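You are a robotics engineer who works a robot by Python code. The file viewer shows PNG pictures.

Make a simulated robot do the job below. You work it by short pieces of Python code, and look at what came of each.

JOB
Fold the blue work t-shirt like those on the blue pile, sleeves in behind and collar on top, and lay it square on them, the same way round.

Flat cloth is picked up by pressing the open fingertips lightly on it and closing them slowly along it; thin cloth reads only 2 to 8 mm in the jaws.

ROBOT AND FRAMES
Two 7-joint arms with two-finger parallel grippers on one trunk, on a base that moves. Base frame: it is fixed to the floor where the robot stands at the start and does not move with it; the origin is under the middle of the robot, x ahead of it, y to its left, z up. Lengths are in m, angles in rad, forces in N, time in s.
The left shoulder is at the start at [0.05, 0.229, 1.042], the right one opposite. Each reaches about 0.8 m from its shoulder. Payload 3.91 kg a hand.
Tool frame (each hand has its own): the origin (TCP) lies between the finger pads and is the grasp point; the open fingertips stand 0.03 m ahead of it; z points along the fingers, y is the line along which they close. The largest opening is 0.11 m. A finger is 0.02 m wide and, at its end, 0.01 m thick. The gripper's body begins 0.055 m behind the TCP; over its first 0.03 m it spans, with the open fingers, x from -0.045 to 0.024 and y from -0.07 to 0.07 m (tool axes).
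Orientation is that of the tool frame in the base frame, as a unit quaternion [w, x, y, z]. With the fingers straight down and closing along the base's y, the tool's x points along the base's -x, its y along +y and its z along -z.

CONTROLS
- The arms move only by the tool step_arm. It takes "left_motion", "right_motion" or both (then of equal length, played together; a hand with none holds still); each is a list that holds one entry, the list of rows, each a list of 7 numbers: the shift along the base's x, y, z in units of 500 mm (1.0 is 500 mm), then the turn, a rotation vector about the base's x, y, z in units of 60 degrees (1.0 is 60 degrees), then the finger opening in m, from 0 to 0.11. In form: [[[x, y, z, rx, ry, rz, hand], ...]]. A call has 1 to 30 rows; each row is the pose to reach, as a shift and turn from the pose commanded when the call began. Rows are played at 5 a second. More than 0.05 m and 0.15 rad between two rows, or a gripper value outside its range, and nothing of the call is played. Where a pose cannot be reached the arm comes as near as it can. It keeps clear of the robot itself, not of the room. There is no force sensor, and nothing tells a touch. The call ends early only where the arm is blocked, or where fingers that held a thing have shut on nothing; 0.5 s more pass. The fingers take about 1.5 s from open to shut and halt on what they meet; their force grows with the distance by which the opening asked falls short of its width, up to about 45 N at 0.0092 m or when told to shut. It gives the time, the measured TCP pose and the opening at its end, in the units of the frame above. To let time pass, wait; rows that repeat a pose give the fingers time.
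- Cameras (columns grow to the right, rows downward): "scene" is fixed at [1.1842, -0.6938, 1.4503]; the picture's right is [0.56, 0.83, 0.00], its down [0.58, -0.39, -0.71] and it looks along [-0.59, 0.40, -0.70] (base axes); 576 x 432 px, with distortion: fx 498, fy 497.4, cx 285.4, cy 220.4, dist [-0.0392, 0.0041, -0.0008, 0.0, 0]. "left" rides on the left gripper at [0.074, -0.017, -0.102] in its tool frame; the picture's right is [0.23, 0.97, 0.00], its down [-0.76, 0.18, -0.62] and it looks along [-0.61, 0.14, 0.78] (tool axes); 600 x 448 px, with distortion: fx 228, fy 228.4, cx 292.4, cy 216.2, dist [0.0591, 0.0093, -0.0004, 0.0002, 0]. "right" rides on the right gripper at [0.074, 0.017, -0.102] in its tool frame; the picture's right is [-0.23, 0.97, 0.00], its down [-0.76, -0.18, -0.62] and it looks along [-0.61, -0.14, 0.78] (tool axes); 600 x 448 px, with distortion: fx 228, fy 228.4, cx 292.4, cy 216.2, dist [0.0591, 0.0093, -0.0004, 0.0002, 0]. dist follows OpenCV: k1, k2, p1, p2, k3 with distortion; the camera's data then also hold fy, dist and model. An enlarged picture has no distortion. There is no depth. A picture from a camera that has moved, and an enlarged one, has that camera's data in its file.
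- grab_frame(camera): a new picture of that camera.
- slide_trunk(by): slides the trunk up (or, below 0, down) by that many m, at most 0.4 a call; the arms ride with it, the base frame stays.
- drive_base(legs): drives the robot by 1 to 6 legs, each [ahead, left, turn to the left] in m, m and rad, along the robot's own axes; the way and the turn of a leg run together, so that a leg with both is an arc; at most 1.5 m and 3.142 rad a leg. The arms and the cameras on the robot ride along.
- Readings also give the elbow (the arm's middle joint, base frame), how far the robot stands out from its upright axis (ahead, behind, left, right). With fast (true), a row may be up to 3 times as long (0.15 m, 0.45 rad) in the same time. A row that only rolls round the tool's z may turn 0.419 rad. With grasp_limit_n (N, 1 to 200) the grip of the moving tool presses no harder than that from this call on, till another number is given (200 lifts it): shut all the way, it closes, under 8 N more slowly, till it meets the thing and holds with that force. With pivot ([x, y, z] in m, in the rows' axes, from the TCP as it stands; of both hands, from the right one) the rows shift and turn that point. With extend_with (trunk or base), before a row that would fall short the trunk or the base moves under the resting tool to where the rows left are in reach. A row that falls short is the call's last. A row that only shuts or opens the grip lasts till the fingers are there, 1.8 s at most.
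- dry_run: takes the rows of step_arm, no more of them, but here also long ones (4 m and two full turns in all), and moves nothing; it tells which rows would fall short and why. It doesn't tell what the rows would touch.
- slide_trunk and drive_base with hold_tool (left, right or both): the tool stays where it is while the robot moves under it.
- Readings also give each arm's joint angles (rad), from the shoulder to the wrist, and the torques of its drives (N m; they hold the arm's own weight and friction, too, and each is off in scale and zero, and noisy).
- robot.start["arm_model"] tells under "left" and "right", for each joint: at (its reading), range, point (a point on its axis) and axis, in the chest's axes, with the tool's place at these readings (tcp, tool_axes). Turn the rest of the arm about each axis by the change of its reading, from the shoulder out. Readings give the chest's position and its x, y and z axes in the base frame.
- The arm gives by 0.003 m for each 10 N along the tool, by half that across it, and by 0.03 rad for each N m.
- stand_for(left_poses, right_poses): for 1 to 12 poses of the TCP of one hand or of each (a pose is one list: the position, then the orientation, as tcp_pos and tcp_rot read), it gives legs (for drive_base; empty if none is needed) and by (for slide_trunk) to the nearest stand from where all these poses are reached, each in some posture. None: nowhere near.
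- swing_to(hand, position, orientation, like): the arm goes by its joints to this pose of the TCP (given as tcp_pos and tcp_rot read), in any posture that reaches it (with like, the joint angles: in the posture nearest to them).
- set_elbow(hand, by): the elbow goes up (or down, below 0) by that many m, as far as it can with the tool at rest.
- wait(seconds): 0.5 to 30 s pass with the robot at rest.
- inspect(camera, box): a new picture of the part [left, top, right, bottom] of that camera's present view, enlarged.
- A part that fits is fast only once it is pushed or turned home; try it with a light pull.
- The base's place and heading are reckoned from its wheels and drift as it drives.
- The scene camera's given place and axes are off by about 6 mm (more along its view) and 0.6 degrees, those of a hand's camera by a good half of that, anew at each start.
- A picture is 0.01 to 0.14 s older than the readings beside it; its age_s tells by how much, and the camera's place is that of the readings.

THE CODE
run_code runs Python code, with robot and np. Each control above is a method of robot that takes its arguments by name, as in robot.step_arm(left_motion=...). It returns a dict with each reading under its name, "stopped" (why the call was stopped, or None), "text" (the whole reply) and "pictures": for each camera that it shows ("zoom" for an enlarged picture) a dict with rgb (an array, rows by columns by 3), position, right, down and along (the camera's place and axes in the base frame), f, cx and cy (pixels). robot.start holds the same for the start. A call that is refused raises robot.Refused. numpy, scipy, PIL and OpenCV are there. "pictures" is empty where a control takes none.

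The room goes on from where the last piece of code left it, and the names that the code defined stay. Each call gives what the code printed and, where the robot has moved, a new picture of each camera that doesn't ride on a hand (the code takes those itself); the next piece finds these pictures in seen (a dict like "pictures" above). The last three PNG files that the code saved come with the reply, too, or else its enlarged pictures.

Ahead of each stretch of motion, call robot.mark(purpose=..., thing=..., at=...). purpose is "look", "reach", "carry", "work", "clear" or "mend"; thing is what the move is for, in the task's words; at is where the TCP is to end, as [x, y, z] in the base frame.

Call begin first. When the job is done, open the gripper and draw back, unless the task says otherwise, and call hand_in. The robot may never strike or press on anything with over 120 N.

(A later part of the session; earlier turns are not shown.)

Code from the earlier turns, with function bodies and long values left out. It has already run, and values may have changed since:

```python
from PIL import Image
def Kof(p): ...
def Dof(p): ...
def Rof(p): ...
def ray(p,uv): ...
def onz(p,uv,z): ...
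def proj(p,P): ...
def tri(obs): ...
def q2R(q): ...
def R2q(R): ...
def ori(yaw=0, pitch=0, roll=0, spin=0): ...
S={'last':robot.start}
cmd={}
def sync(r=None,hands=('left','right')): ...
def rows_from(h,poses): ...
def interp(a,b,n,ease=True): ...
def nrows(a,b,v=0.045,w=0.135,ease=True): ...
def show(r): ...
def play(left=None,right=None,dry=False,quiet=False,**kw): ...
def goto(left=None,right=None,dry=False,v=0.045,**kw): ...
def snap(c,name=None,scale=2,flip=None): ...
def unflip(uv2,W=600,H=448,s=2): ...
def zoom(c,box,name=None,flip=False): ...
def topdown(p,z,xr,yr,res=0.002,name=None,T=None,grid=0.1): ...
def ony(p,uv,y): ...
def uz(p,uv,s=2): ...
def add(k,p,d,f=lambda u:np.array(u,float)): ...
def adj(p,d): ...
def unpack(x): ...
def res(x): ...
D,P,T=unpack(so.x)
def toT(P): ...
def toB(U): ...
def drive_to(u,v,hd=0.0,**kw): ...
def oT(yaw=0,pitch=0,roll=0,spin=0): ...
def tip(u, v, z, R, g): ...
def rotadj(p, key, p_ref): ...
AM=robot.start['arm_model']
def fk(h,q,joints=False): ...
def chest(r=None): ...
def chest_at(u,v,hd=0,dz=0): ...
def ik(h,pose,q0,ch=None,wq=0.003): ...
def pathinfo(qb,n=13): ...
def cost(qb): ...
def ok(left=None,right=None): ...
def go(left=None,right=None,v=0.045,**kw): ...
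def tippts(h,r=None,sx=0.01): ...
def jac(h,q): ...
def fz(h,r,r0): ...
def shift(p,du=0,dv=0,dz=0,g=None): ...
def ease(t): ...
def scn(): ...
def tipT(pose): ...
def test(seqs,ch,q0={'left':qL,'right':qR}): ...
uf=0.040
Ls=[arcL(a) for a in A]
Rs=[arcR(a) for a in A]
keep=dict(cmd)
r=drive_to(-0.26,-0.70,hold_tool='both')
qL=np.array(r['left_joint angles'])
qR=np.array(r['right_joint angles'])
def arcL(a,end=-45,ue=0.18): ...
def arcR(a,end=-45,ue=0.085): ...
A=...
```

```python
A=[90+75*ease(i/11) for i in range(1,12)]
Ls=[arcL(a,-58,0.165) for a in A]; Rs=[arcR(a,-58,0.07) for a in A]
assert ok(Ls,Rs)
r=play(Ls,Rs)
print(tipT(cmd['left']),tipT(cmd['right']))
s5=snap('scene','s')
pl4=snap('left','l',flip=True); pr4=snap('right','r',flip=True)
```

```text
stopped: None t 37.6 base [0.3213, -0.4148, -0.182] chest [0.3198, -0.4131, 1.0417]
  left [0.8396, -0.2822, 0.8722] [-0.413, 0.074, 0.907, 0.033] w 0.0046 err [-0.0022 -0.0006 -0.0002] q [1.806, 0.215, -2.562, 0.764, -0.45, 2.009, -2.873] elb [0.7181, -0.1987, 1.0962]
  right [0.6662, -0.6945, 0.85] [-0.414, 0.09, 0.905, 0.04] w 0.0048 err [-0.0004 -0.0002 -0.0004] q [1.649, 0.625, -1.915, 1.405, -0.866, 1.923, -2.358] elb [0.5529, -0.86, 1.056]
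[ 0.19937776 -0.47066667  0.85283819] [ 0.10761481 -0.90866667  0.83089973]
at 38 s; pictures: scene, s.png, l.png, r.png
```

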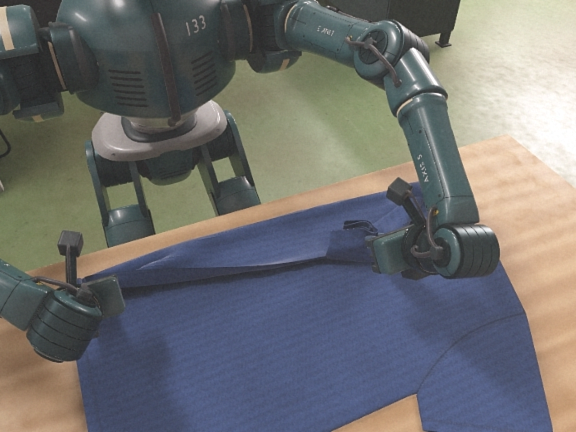

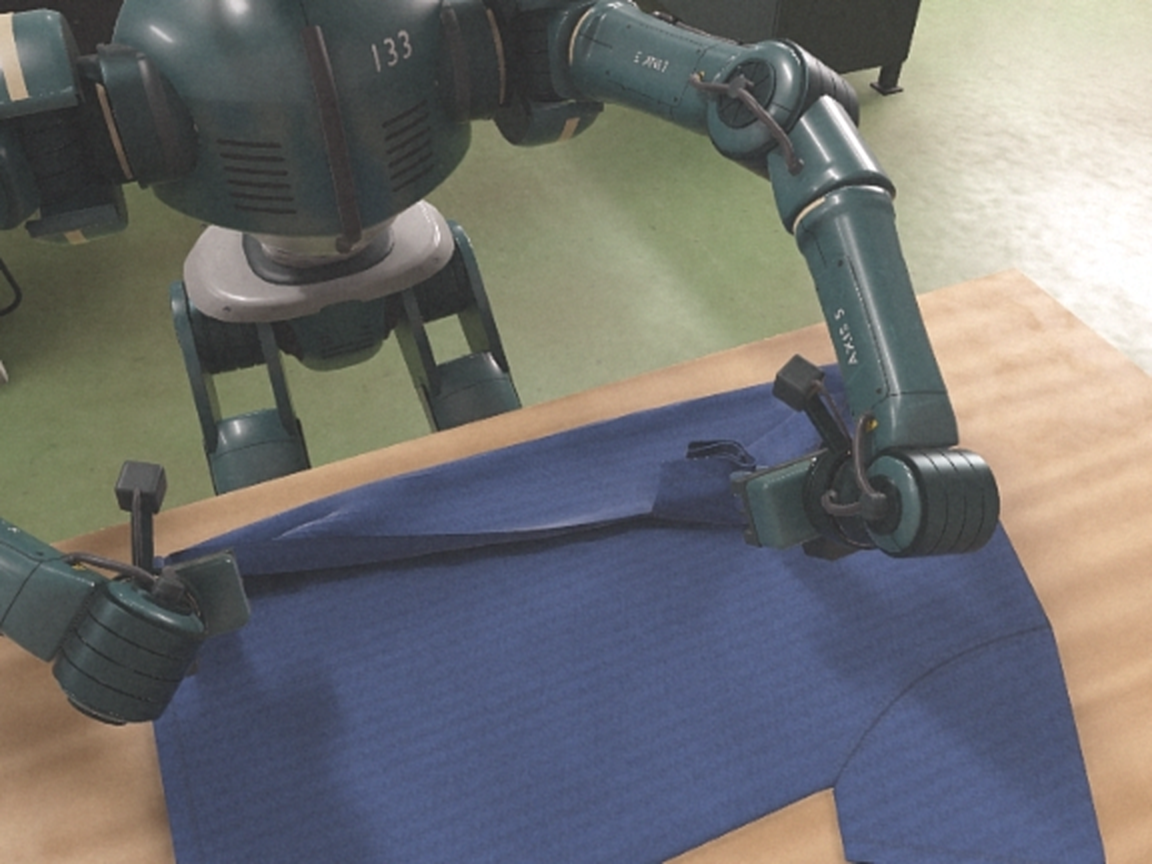

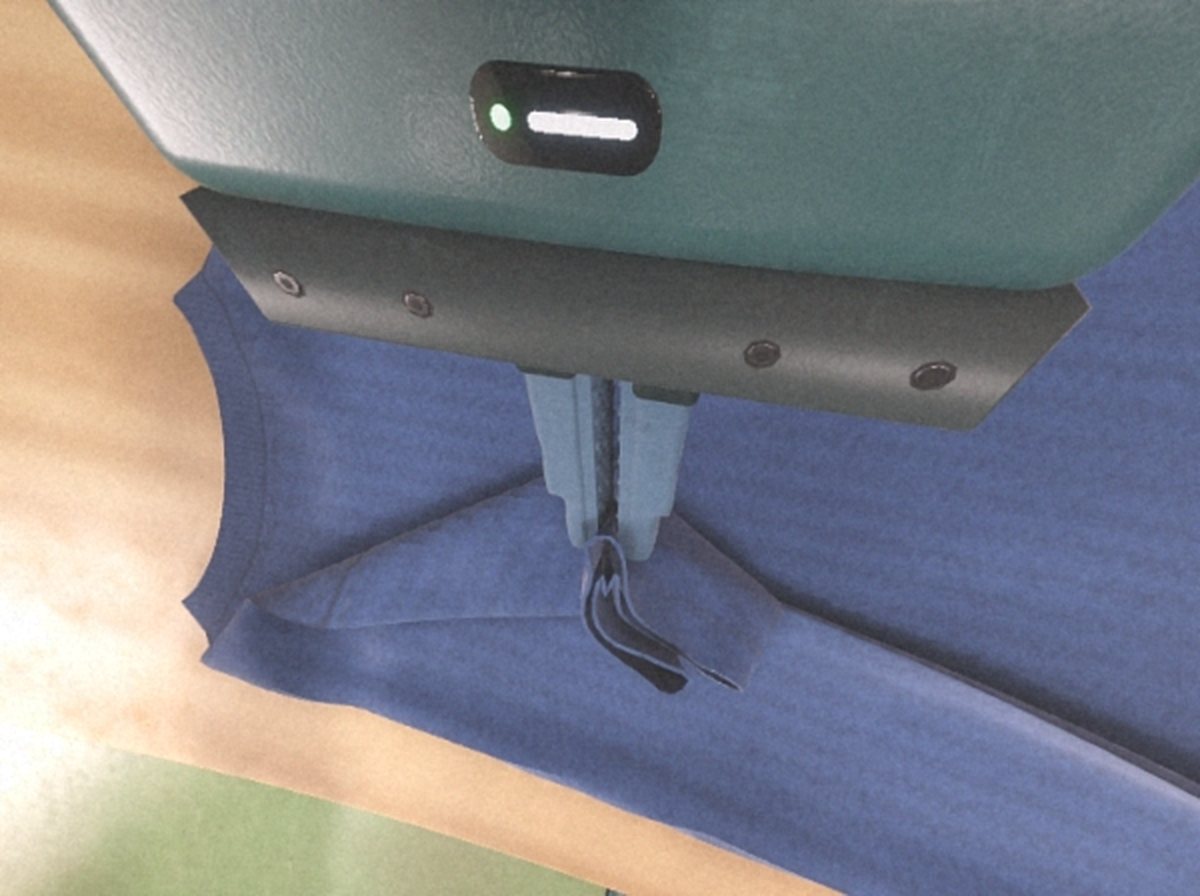

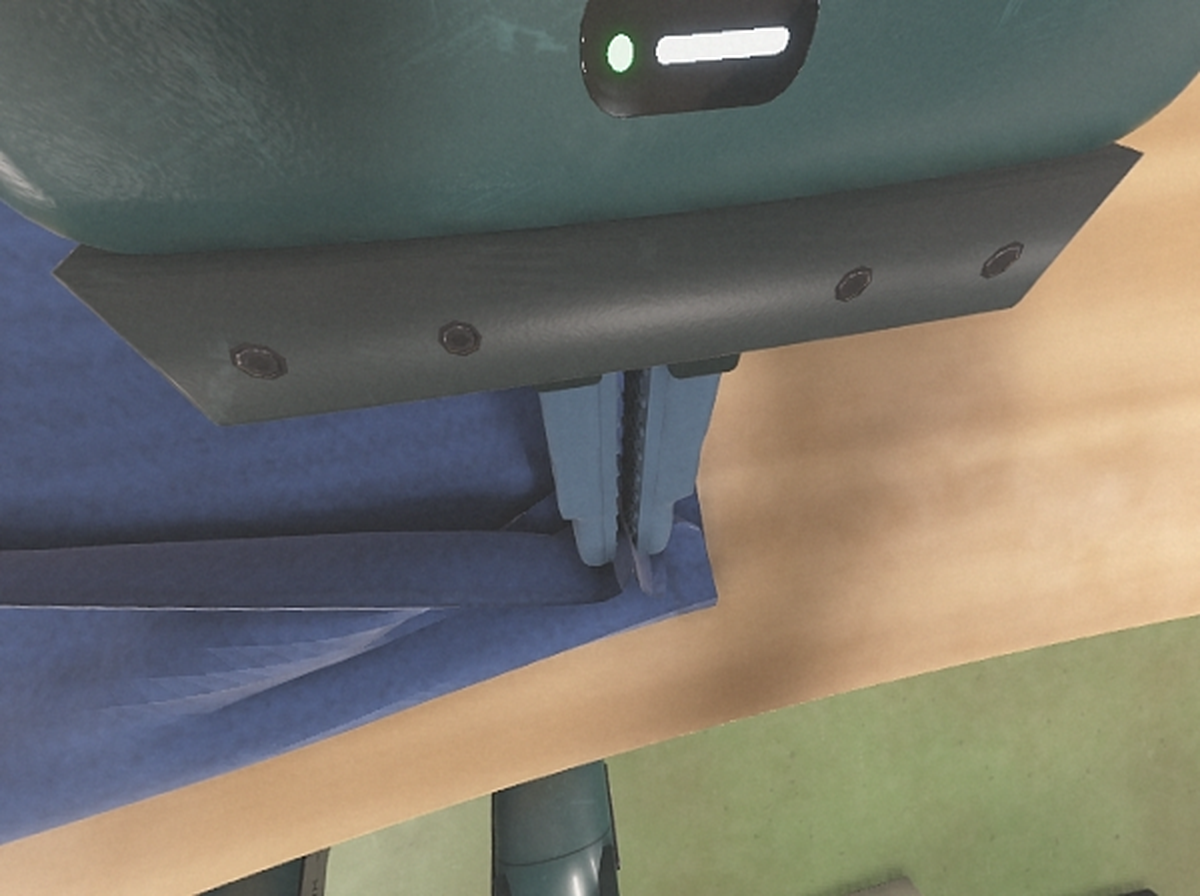

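```python
topdown(adj(s5,D['s']),0.803,(-0.1,0.55),(-1.05,-0.15),res=0.0008,name='t',T=toB,grid=0.05)
topdown(pl4,0.803,(-0.05,0.35),(-0.75,-0.2),res=0.0005,name='a',T=toB,grid=0.05)
topdown(pr4,0.803,(-0.05,0.25),(-1.05,-0.65),res=0.0004,name='b',T=toB,grid=0.05);
```

```text
at 38 s; pictures: t.png, a.png, b.png
```

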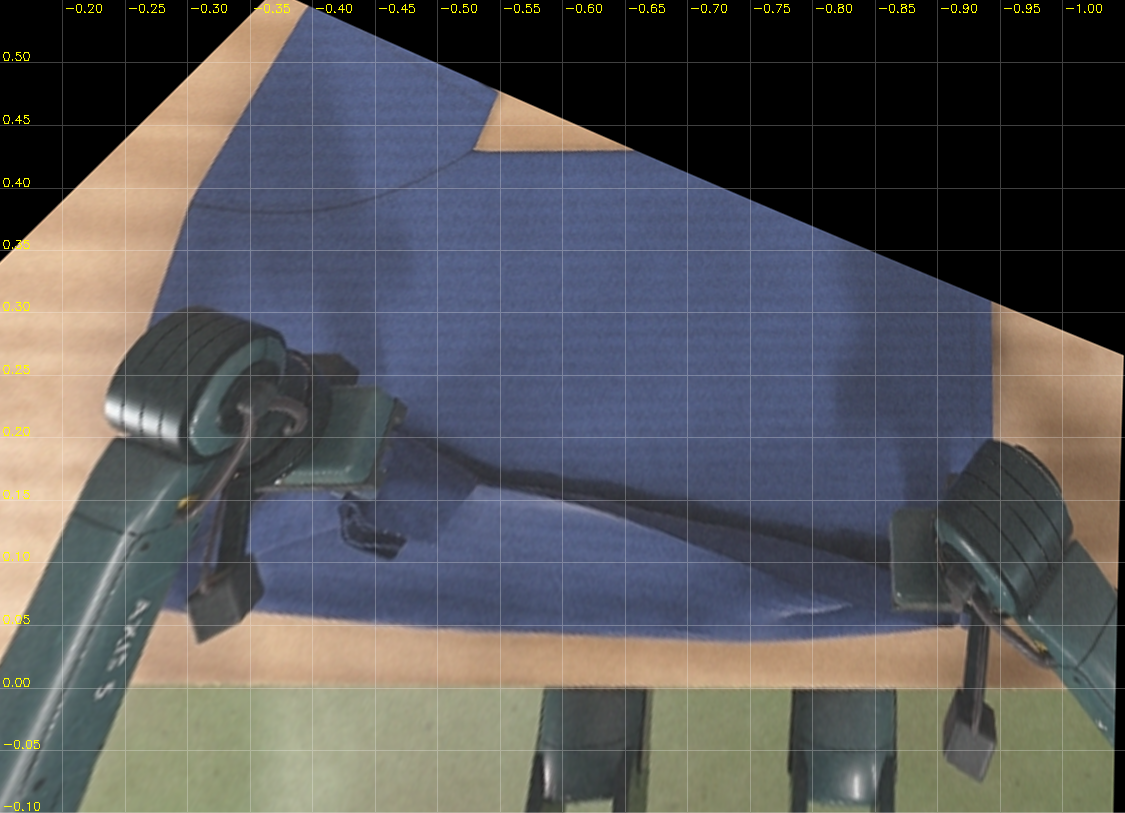

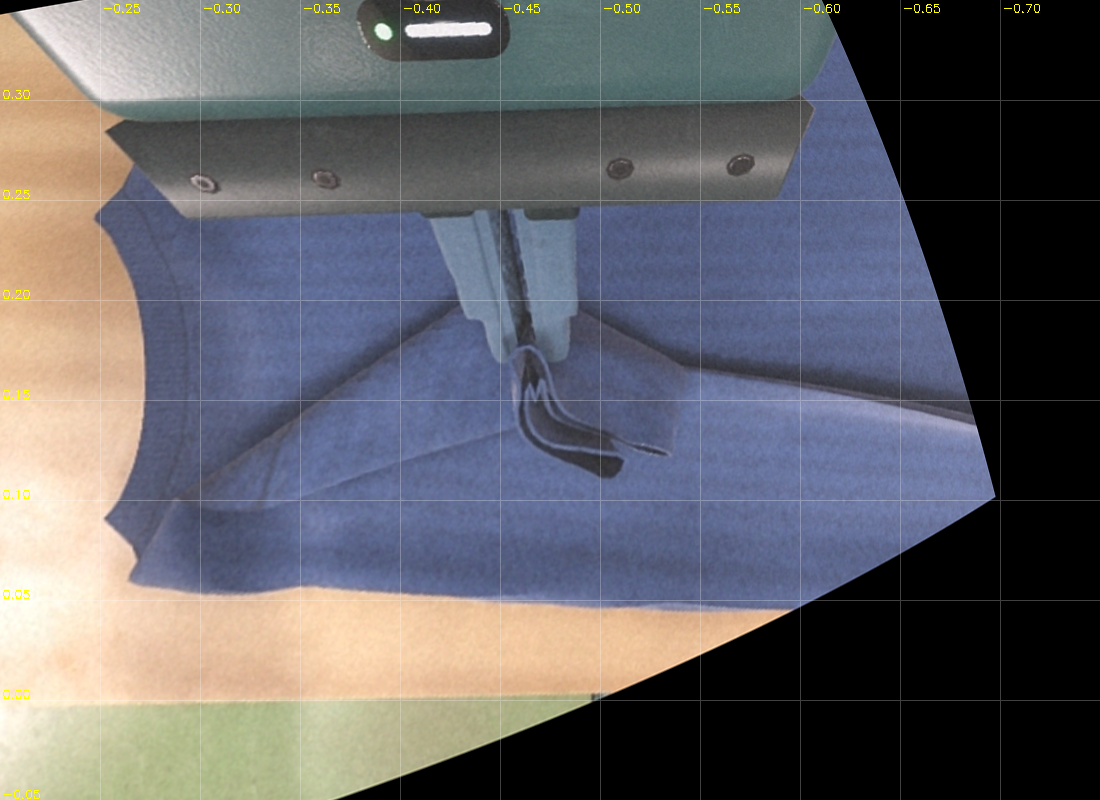

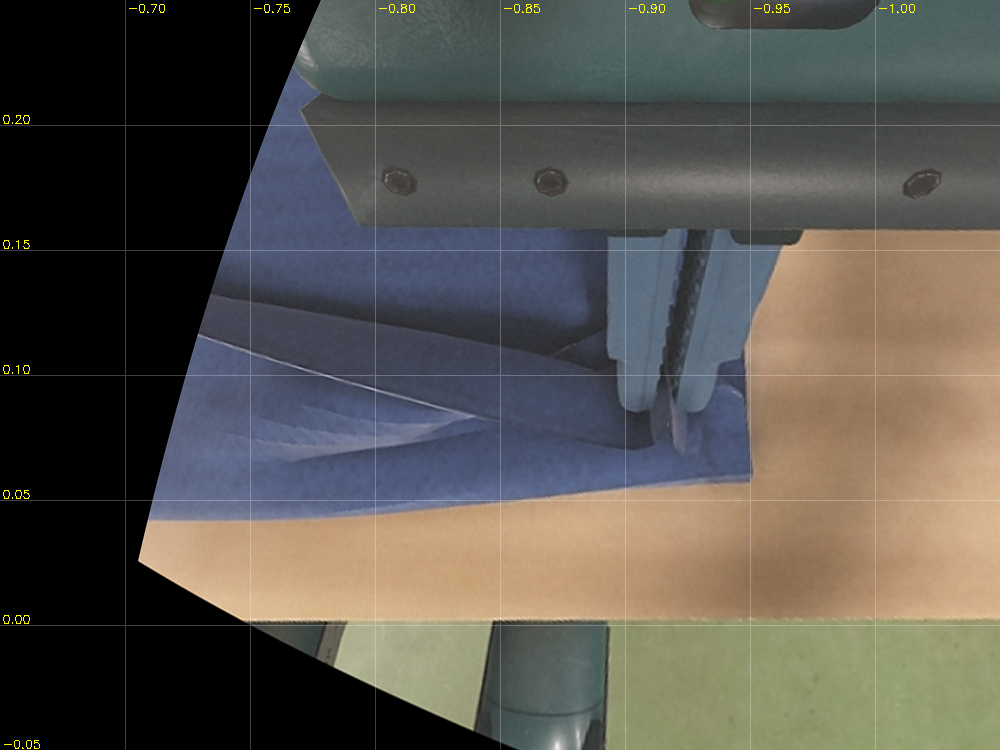

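```python
L=tip(0.178,-0.466,0.822,oT(0,-49),0); Rr=tip(0.092,-0.909,0.816,oT(0,-52),0)
r=go(L,Rr,v=0.012)
s5=snap('scene')
pl4=snap('left'); pr4=snap('right')
topdown(adj(s5,D['s']),0.803,(-0.1,0.55),(-1.05,-0.15),res=0.0008,name='t',T=toB,grid=0.05)
topdown(pl4,0.803,(-0.05,0.35),(-0.75,-0.2),res=0.0005,name='a',T=toB,grid=0.05)
topdown(pr4,0.803,(-0.05,0.25),(-1.05,-0.65),res=0.0004,name='b',T=toB,grid=0.05);
```

```text
stopped: None t 39.0 base [0.3213, -0.4148, -0.182] chest [0.3198, -0.4132, 1.0418]
  left [0.8206, -0.274, 0.8425] [-0.412, 0.089, 0.906, 0.04] w 0.0046 err [-0.0008 -0.0003  0.0008] q [1.777, 0.309, -2.429, 0.923, -0.592, 1.923, -2.808] elb [0.7182, -0.172, 1.088]
  right [0.6518, -0.6915, 0.8348] [-0.436, 0.088, 0.894, 0.043] w 0.0048 err [-0.0003  0.0002  0.0003] q [1.613, 0.637, -1.927, 1.431, -0.857, 1.909, -2.353] elb [0.5499, -0.8619, 1.046]
at 39 s; pictures: scene, t.png, a.png, b.png
```

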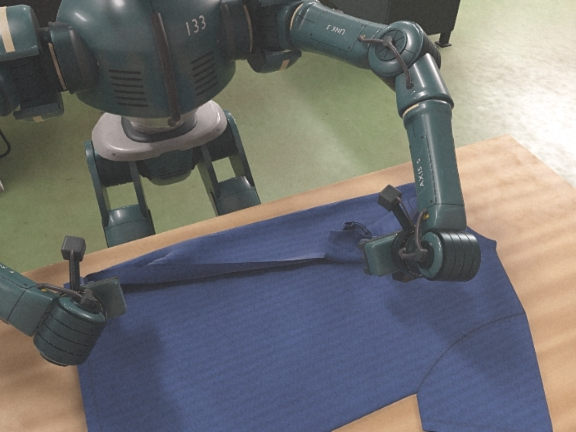

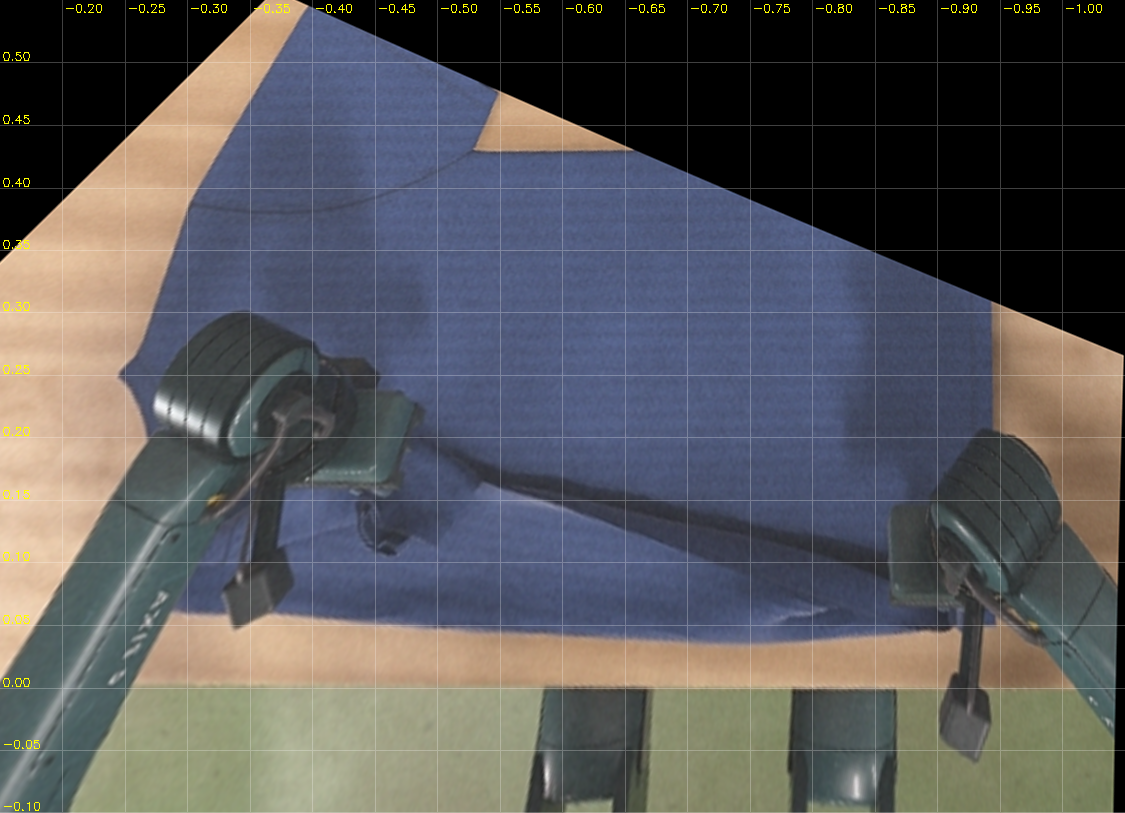

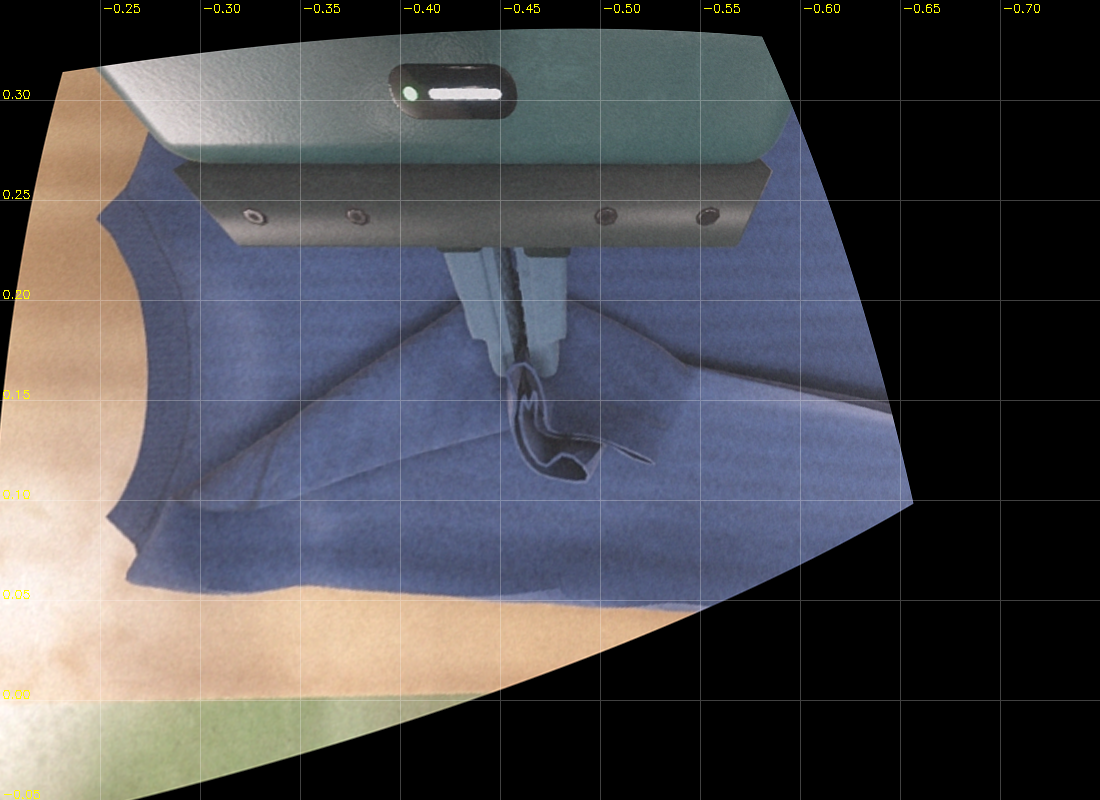

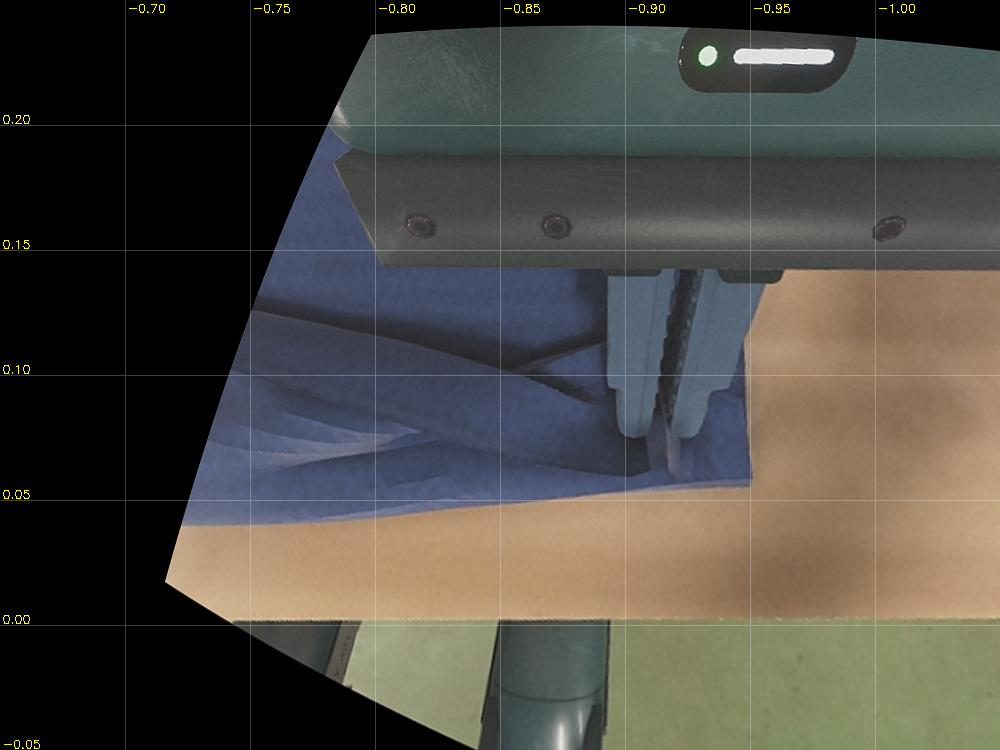

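```python
L1=tip(0.200,-0.466,0.822,oT(0,-47),0); R1=tip(0.118,-0.912,0.817,oT(0,-52),0)
L2=tip(0.208,-0.464,0.824,oT(0,-46),0.05); R2=tip(0.128,-0.922,0.820,oT(0,-52),0.04)
L3=tip(0.235,-0.464,0.93,oT(0,-15),0.05); R3=tip(0.17,-0.922,0.92,oT(0,-15),0.045)
Ls=interp(cmd['left'],L1,3)+interp(L1,L2,4)+interp(L2,L3,6); Rs=interp(cmd['right'],R1,3)+interp(R1,R2,4)+interp(R2,R3,6)
robot.mark(purpose='clear',thing='near flap of the blue t-shirt',at=[float(x) for x in L3[0]])
assert ok(Ls,Rs)
r=play(Ls,Rs)
s5=snap('scene')
pl4=snap('left'); pr4=snap('right')
z1=zoom('scene',[40,150,460,330],'t')
topdown(pl4,0.803,(-0.05,0.35),(-0.75,-0.2),res=0.0005,name='a',T=toB,grid=0.05)
topdown(pr4,0.803,(-0.05,0.25),(-1.05,-0.65),res=0.0004,name='b',T=toB,grid=0.05);
```

```text
stopped: None t 42.2 base [0.3213, -0.4148, -0.182] chest [0.3196, -0.413, 1.0413]
  left [0.8621, -0.2801, 0.9597] [-0.126, 0.096, 0.987, 0.012] w 0.0499 err [-0.0011 -0.0002  0.0007] q [2.087, 0.548, -2.136, 1.262, -0.935, 1.679, -2.587] elb [0.678, -0.0981, 1.167]
  right [0.7098, -0.7161, 0.9498] [-0.128, 0.096, 0.987, 0.01] w 0.0432 err [-0.0007  0.0005  0.0008] q [2.002, 0.761, -1.888, 1.628, -1.077, 1.723, -2.309] elb [0.503, -0.885, 1.1349]
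at 42 s; pictures: scene, t.png, a.png, b.png
```

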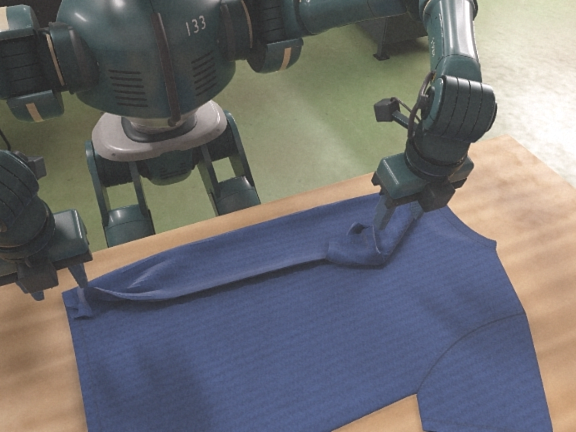

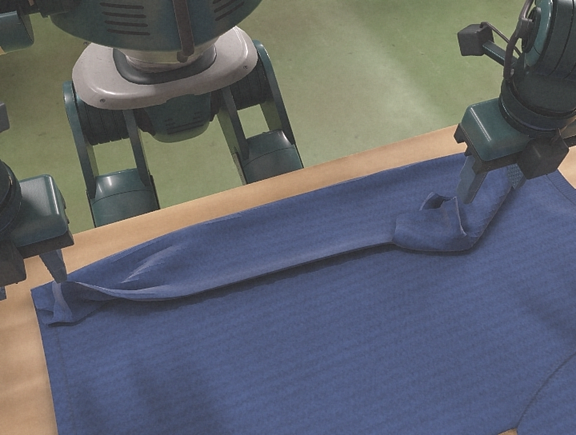

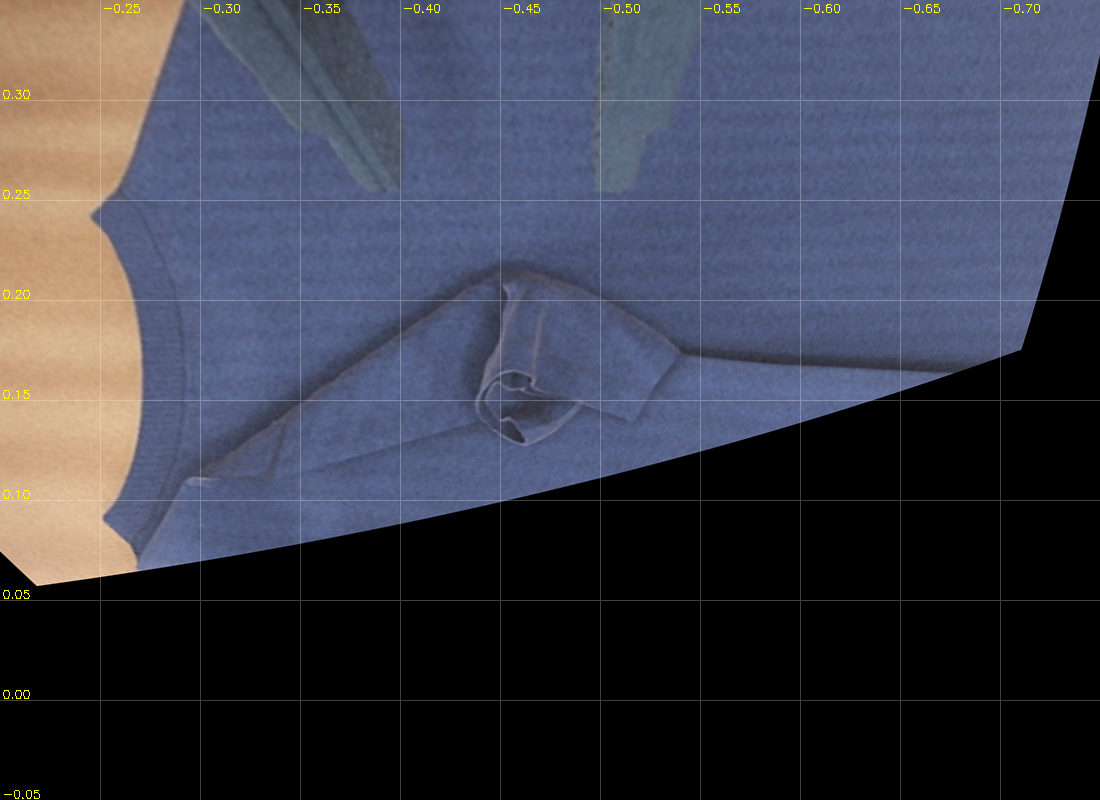

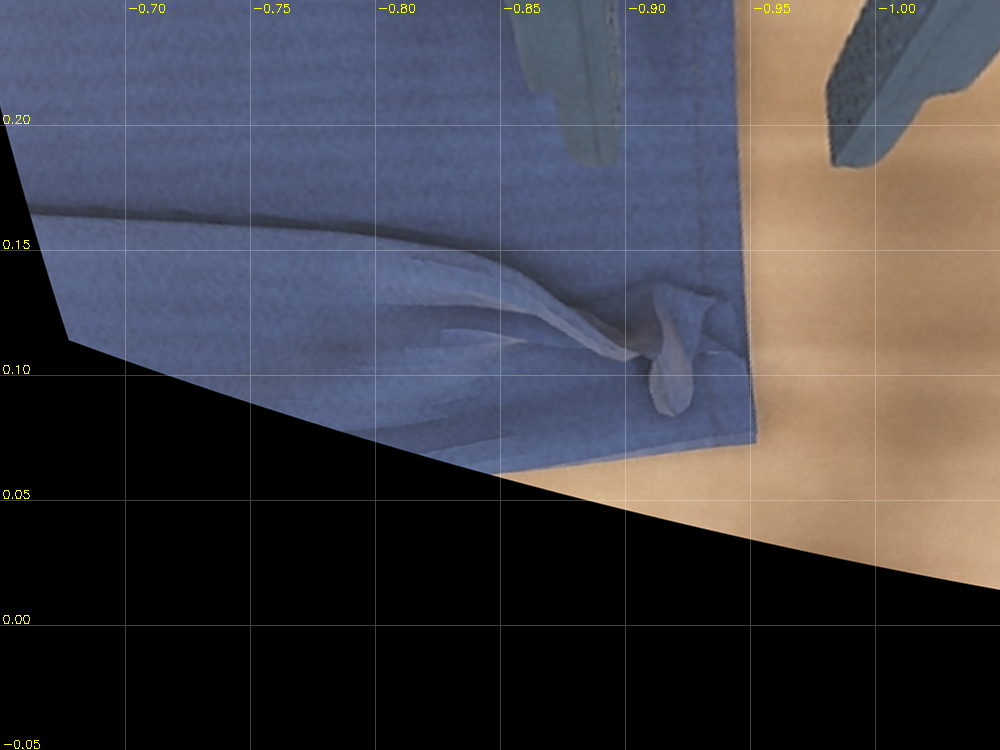

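```python
def zoomat(c,P,half,name,pic=None,up=2):
    p=pic or snap(c); 
    if c=='scene': p=adj(p,D['s'])
    uv=proj(p,toB(P))[0]; H,W=p['rgb'].shape[:2]; hw,hh=half,half*0.75
    x0=np.clip(uv[0]-hw,0,W-1-2*hw); y0=np.clip(uv[1]-hh,0,H-1-2*hh)
    z=zoom(c,[x0,y0,x0+2*hw,y0+2*hh]); im=Image.fromarray(z['rgb'])
    if c!='scene': im=im.rotate(180)
    else: z=adj(z,D['s'])
    im.resize((im.width*up,im.height*up),Image.LANCZOS).save(name+'.png'); return z
za=zoomat('scene',[0.15,-0.43,0.81],75,'a'); zb=zoomat('left',[0.15,-0.43,0.81],110,'b')
topdown(adj(s5,D['s']),0.803,(-0.1,0.55),(-1.05,-0.15),res=0.0008,name='t',T=toB,grid=0.05);
```

```text
at 42 s; pictures: a.png, b.png, t.png
```

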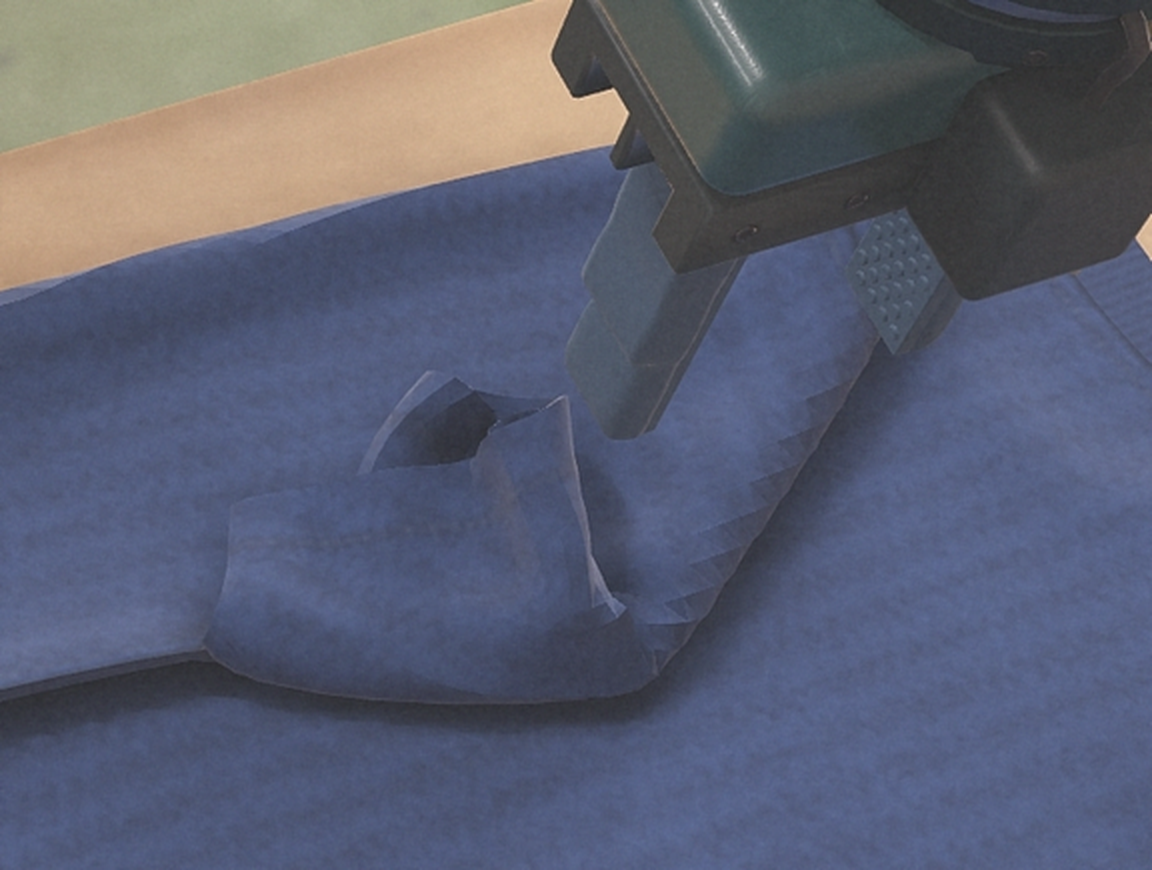

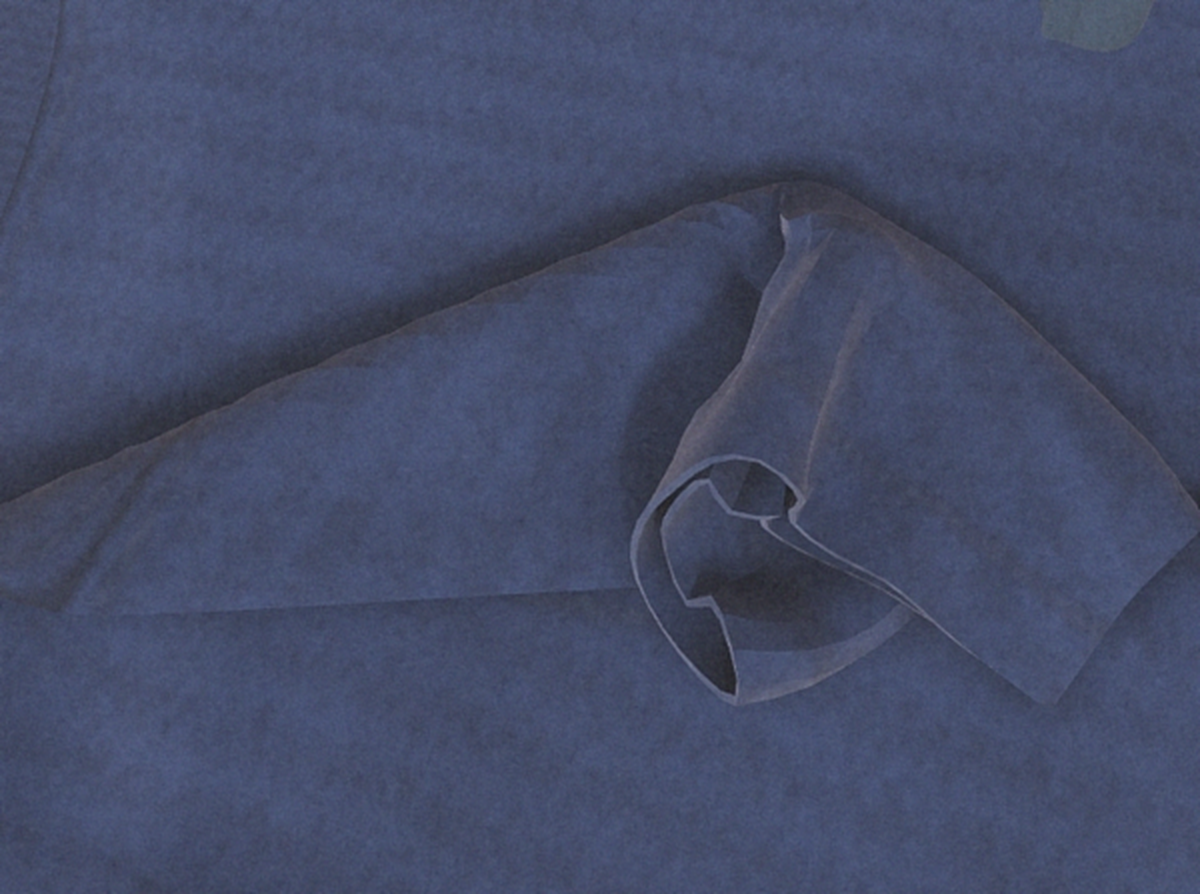

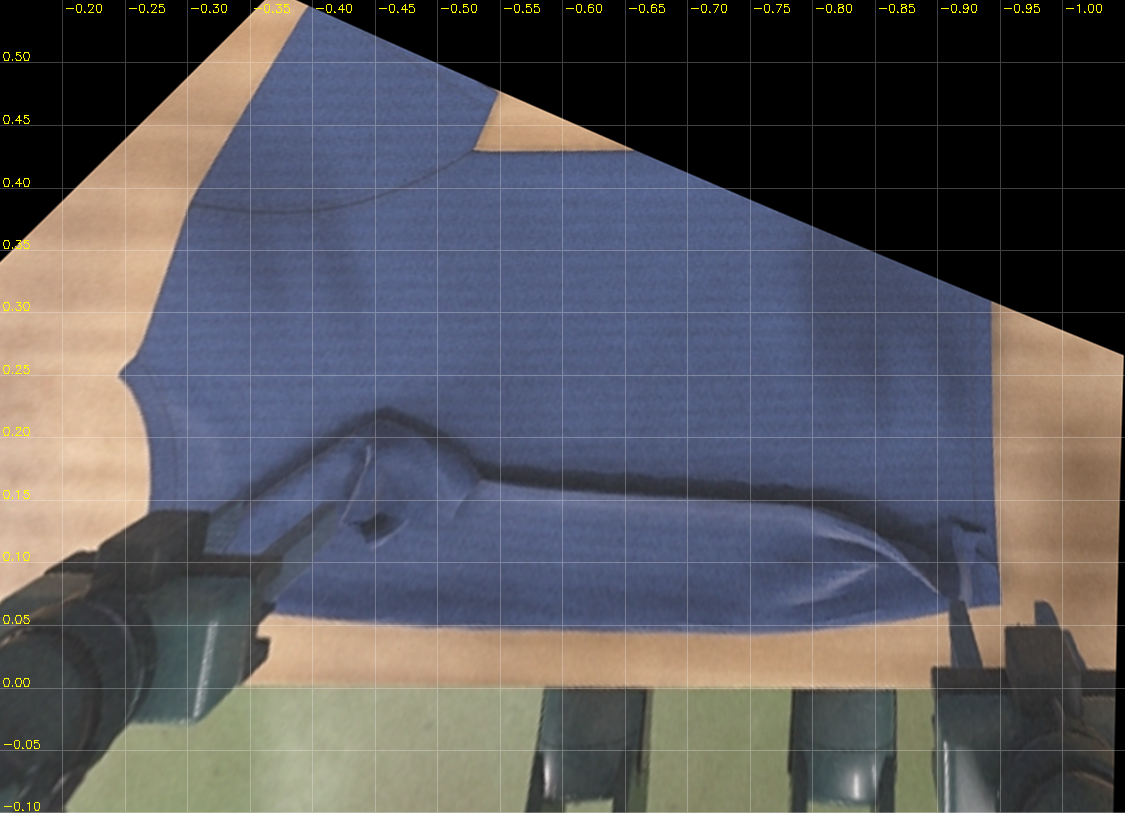

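```python
zc=zoomat('scene',[0.11,-0.89,0.81],48,'c'); zd=zoomat('right',[0.11,-0.90,0.81],70,'d')
```

```text
at 42 s; pictures: c.png, d.png
```

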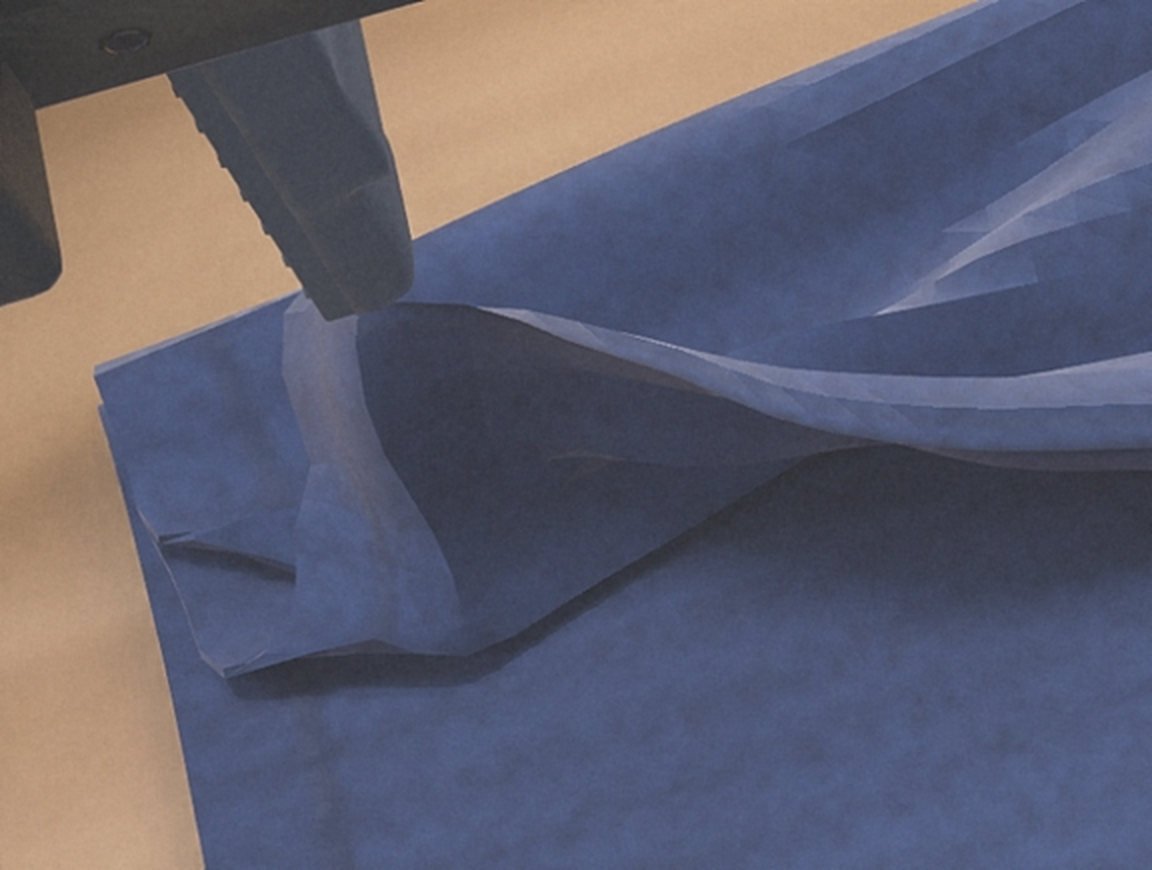

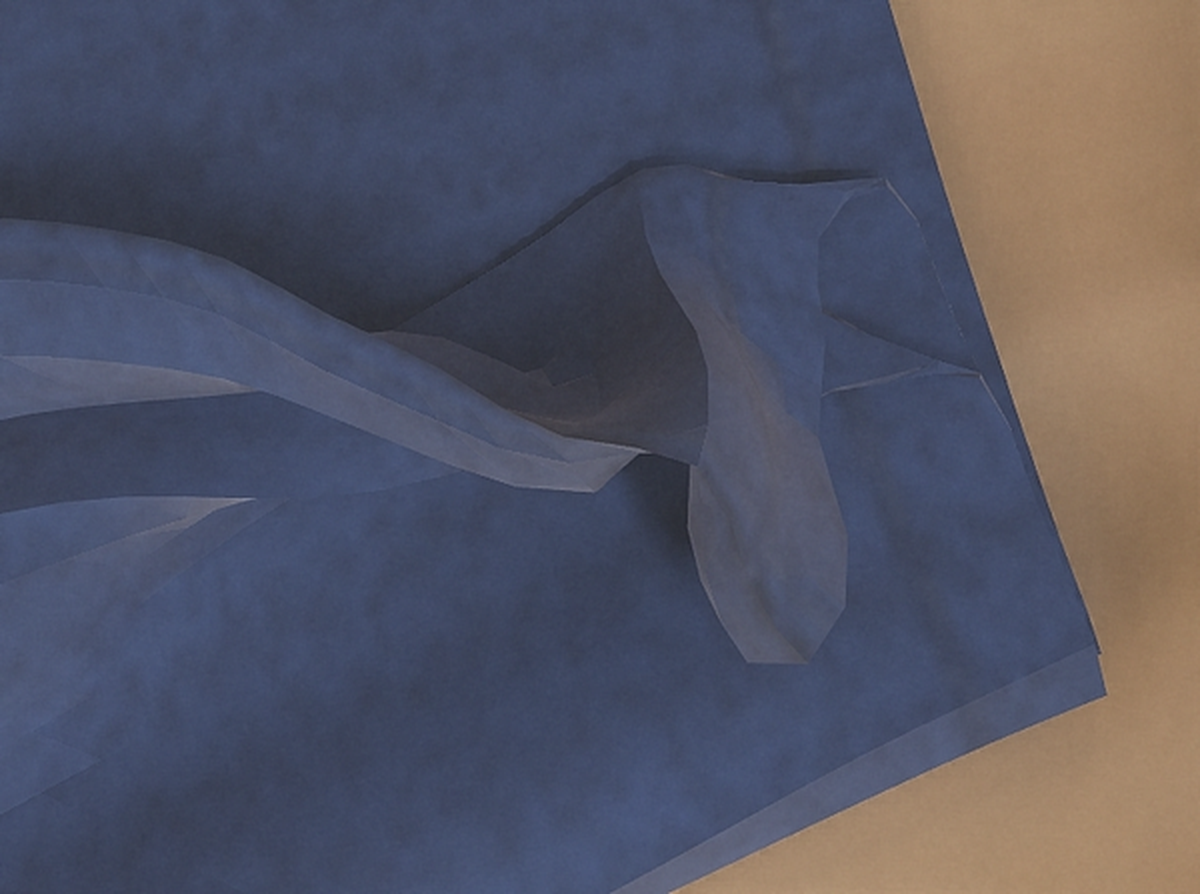

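```python
def un2(uv,s=2): return (np.array(uv,float)+0.5)/s-0.5
def T2(zs,a,zh,b,n=''):
    X,e=tri([(zs,un2(a)),(zh,uz(zh,b))]); print(n,toT(X).round(4),np.round(e[0],4)); return toT(X)
T2(za,(430,372),zb,(735,697),'tip corner')
T2(za,(232,503),zb,(1048,706),'low corner')
T2(za,(566,396),zb,(720,457),'pleat top')
T2(za,(474,460),zb,(795,515),'pleat foot')
T2(za,(620,608),zb,(785,218),'pleat back')
T2(za,(203,648),zb,(1200,520),'armpit')
T2(zc,(95,374),zd,(1106,694),'hem fold')
T2(zc,(226,678),zd,(886,181),'hem z2')
T2(zc,(160,541),zd,(980,374),'hem z1')
T2(zc,(470,652),zd,(650,162),'scroll foot')
T2(zc,(300,295),zd,(808,662),'corner?')
T2(zc,(283,365),zd,(846,600),'corner side?')
T2(zc,(400,302),zd,(595,490),'edge top?')
T2(zc,(313,465),zd,(817,435),'mid')
```

```text
tip corner [ 0.1362 -0.4637  0.8322] 0.0006
low corner [ 0.1428 -0.5146  0.8169] 0.0003
pleat top [ 0.1713 -0.454   0.8538] 0.0021
pleat foot [ 0.1623 -0.467   0.8303] 0.0007
pleat back [ 0.2071 -0.4543  0.822 ] 0.0003
armpit [ 0.1746 -0.5372  0.8121] 0.0004
hem fold [ 0.0748 -0.9495  0.8106] 0.0011
hem z2 [ 0.1304 -0.9391  0.8101] 0.001
hem z1 [ 0.1083 -0.9439  0.8135] 0.0011
scroll foot [ 0.1385 -0.911   0.8095] 0.0019
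corner? [ 0.0886 -0.9184  0.8289] 0.0002
corner side? [ 0.0914 -0.9239  0.8199] 0.0002
edge top? [ 0.1107 -0.9021  0.847 ] 0.0018
mid [ 0.1068 -0.9238  0.8168] 0.0012
at 42 s; pictures: none, as the robot has not moved
```

```python
RLg=oT(48,0); RRg=oT(-12,0)
L=tip(0.139,-0.453,0.868,RLg,0.026); Rr=tip(0.094,-0.921,0.862,RRg,0.022)
robot.mark(purpose='mend',thing='curled sleeve tip and hem corner of the blue t-shirt',at=[float(x) for x in tip(0.139,-0.453,0.82,RLg,0.026)[0]])
r=go(L,Rr,v=0.03)
zb2=zoomat('left',[0.145,-0.455,0.84],110,'b'); zd2=zoomat('right',[0.10,-0.92,0.835],100,'d')
```

```text
stopped: None t 44.4 base [0.3213, -0.4148, -0.182] chest [0.3198, -0.4131, 1.0412]
  left [0.7629, -0.2487, 0.8984] [0.002, -0.316, 0.949, -0.002] w 0.0259 err [-0.0006  0.0002  0.0004] q [2.196, 0.948, -2.171, 2.025, -1.285, 1.354, -1.372] elb [0.619, 0.0101, 1.146]
  right [0.6277, -0.6985, 0.892] [-0.002, 0.201, 0.98, -0.002] w 0.0218 err [-0.0008  0.0008  0.    ] q [2.035, 1.023, -1.95, 2.211, -1.363, 1.456, -1.796] elb [0.438, -0.9279, 1.1141]
at 44 s; pictures: scene, b.png, d.png
```

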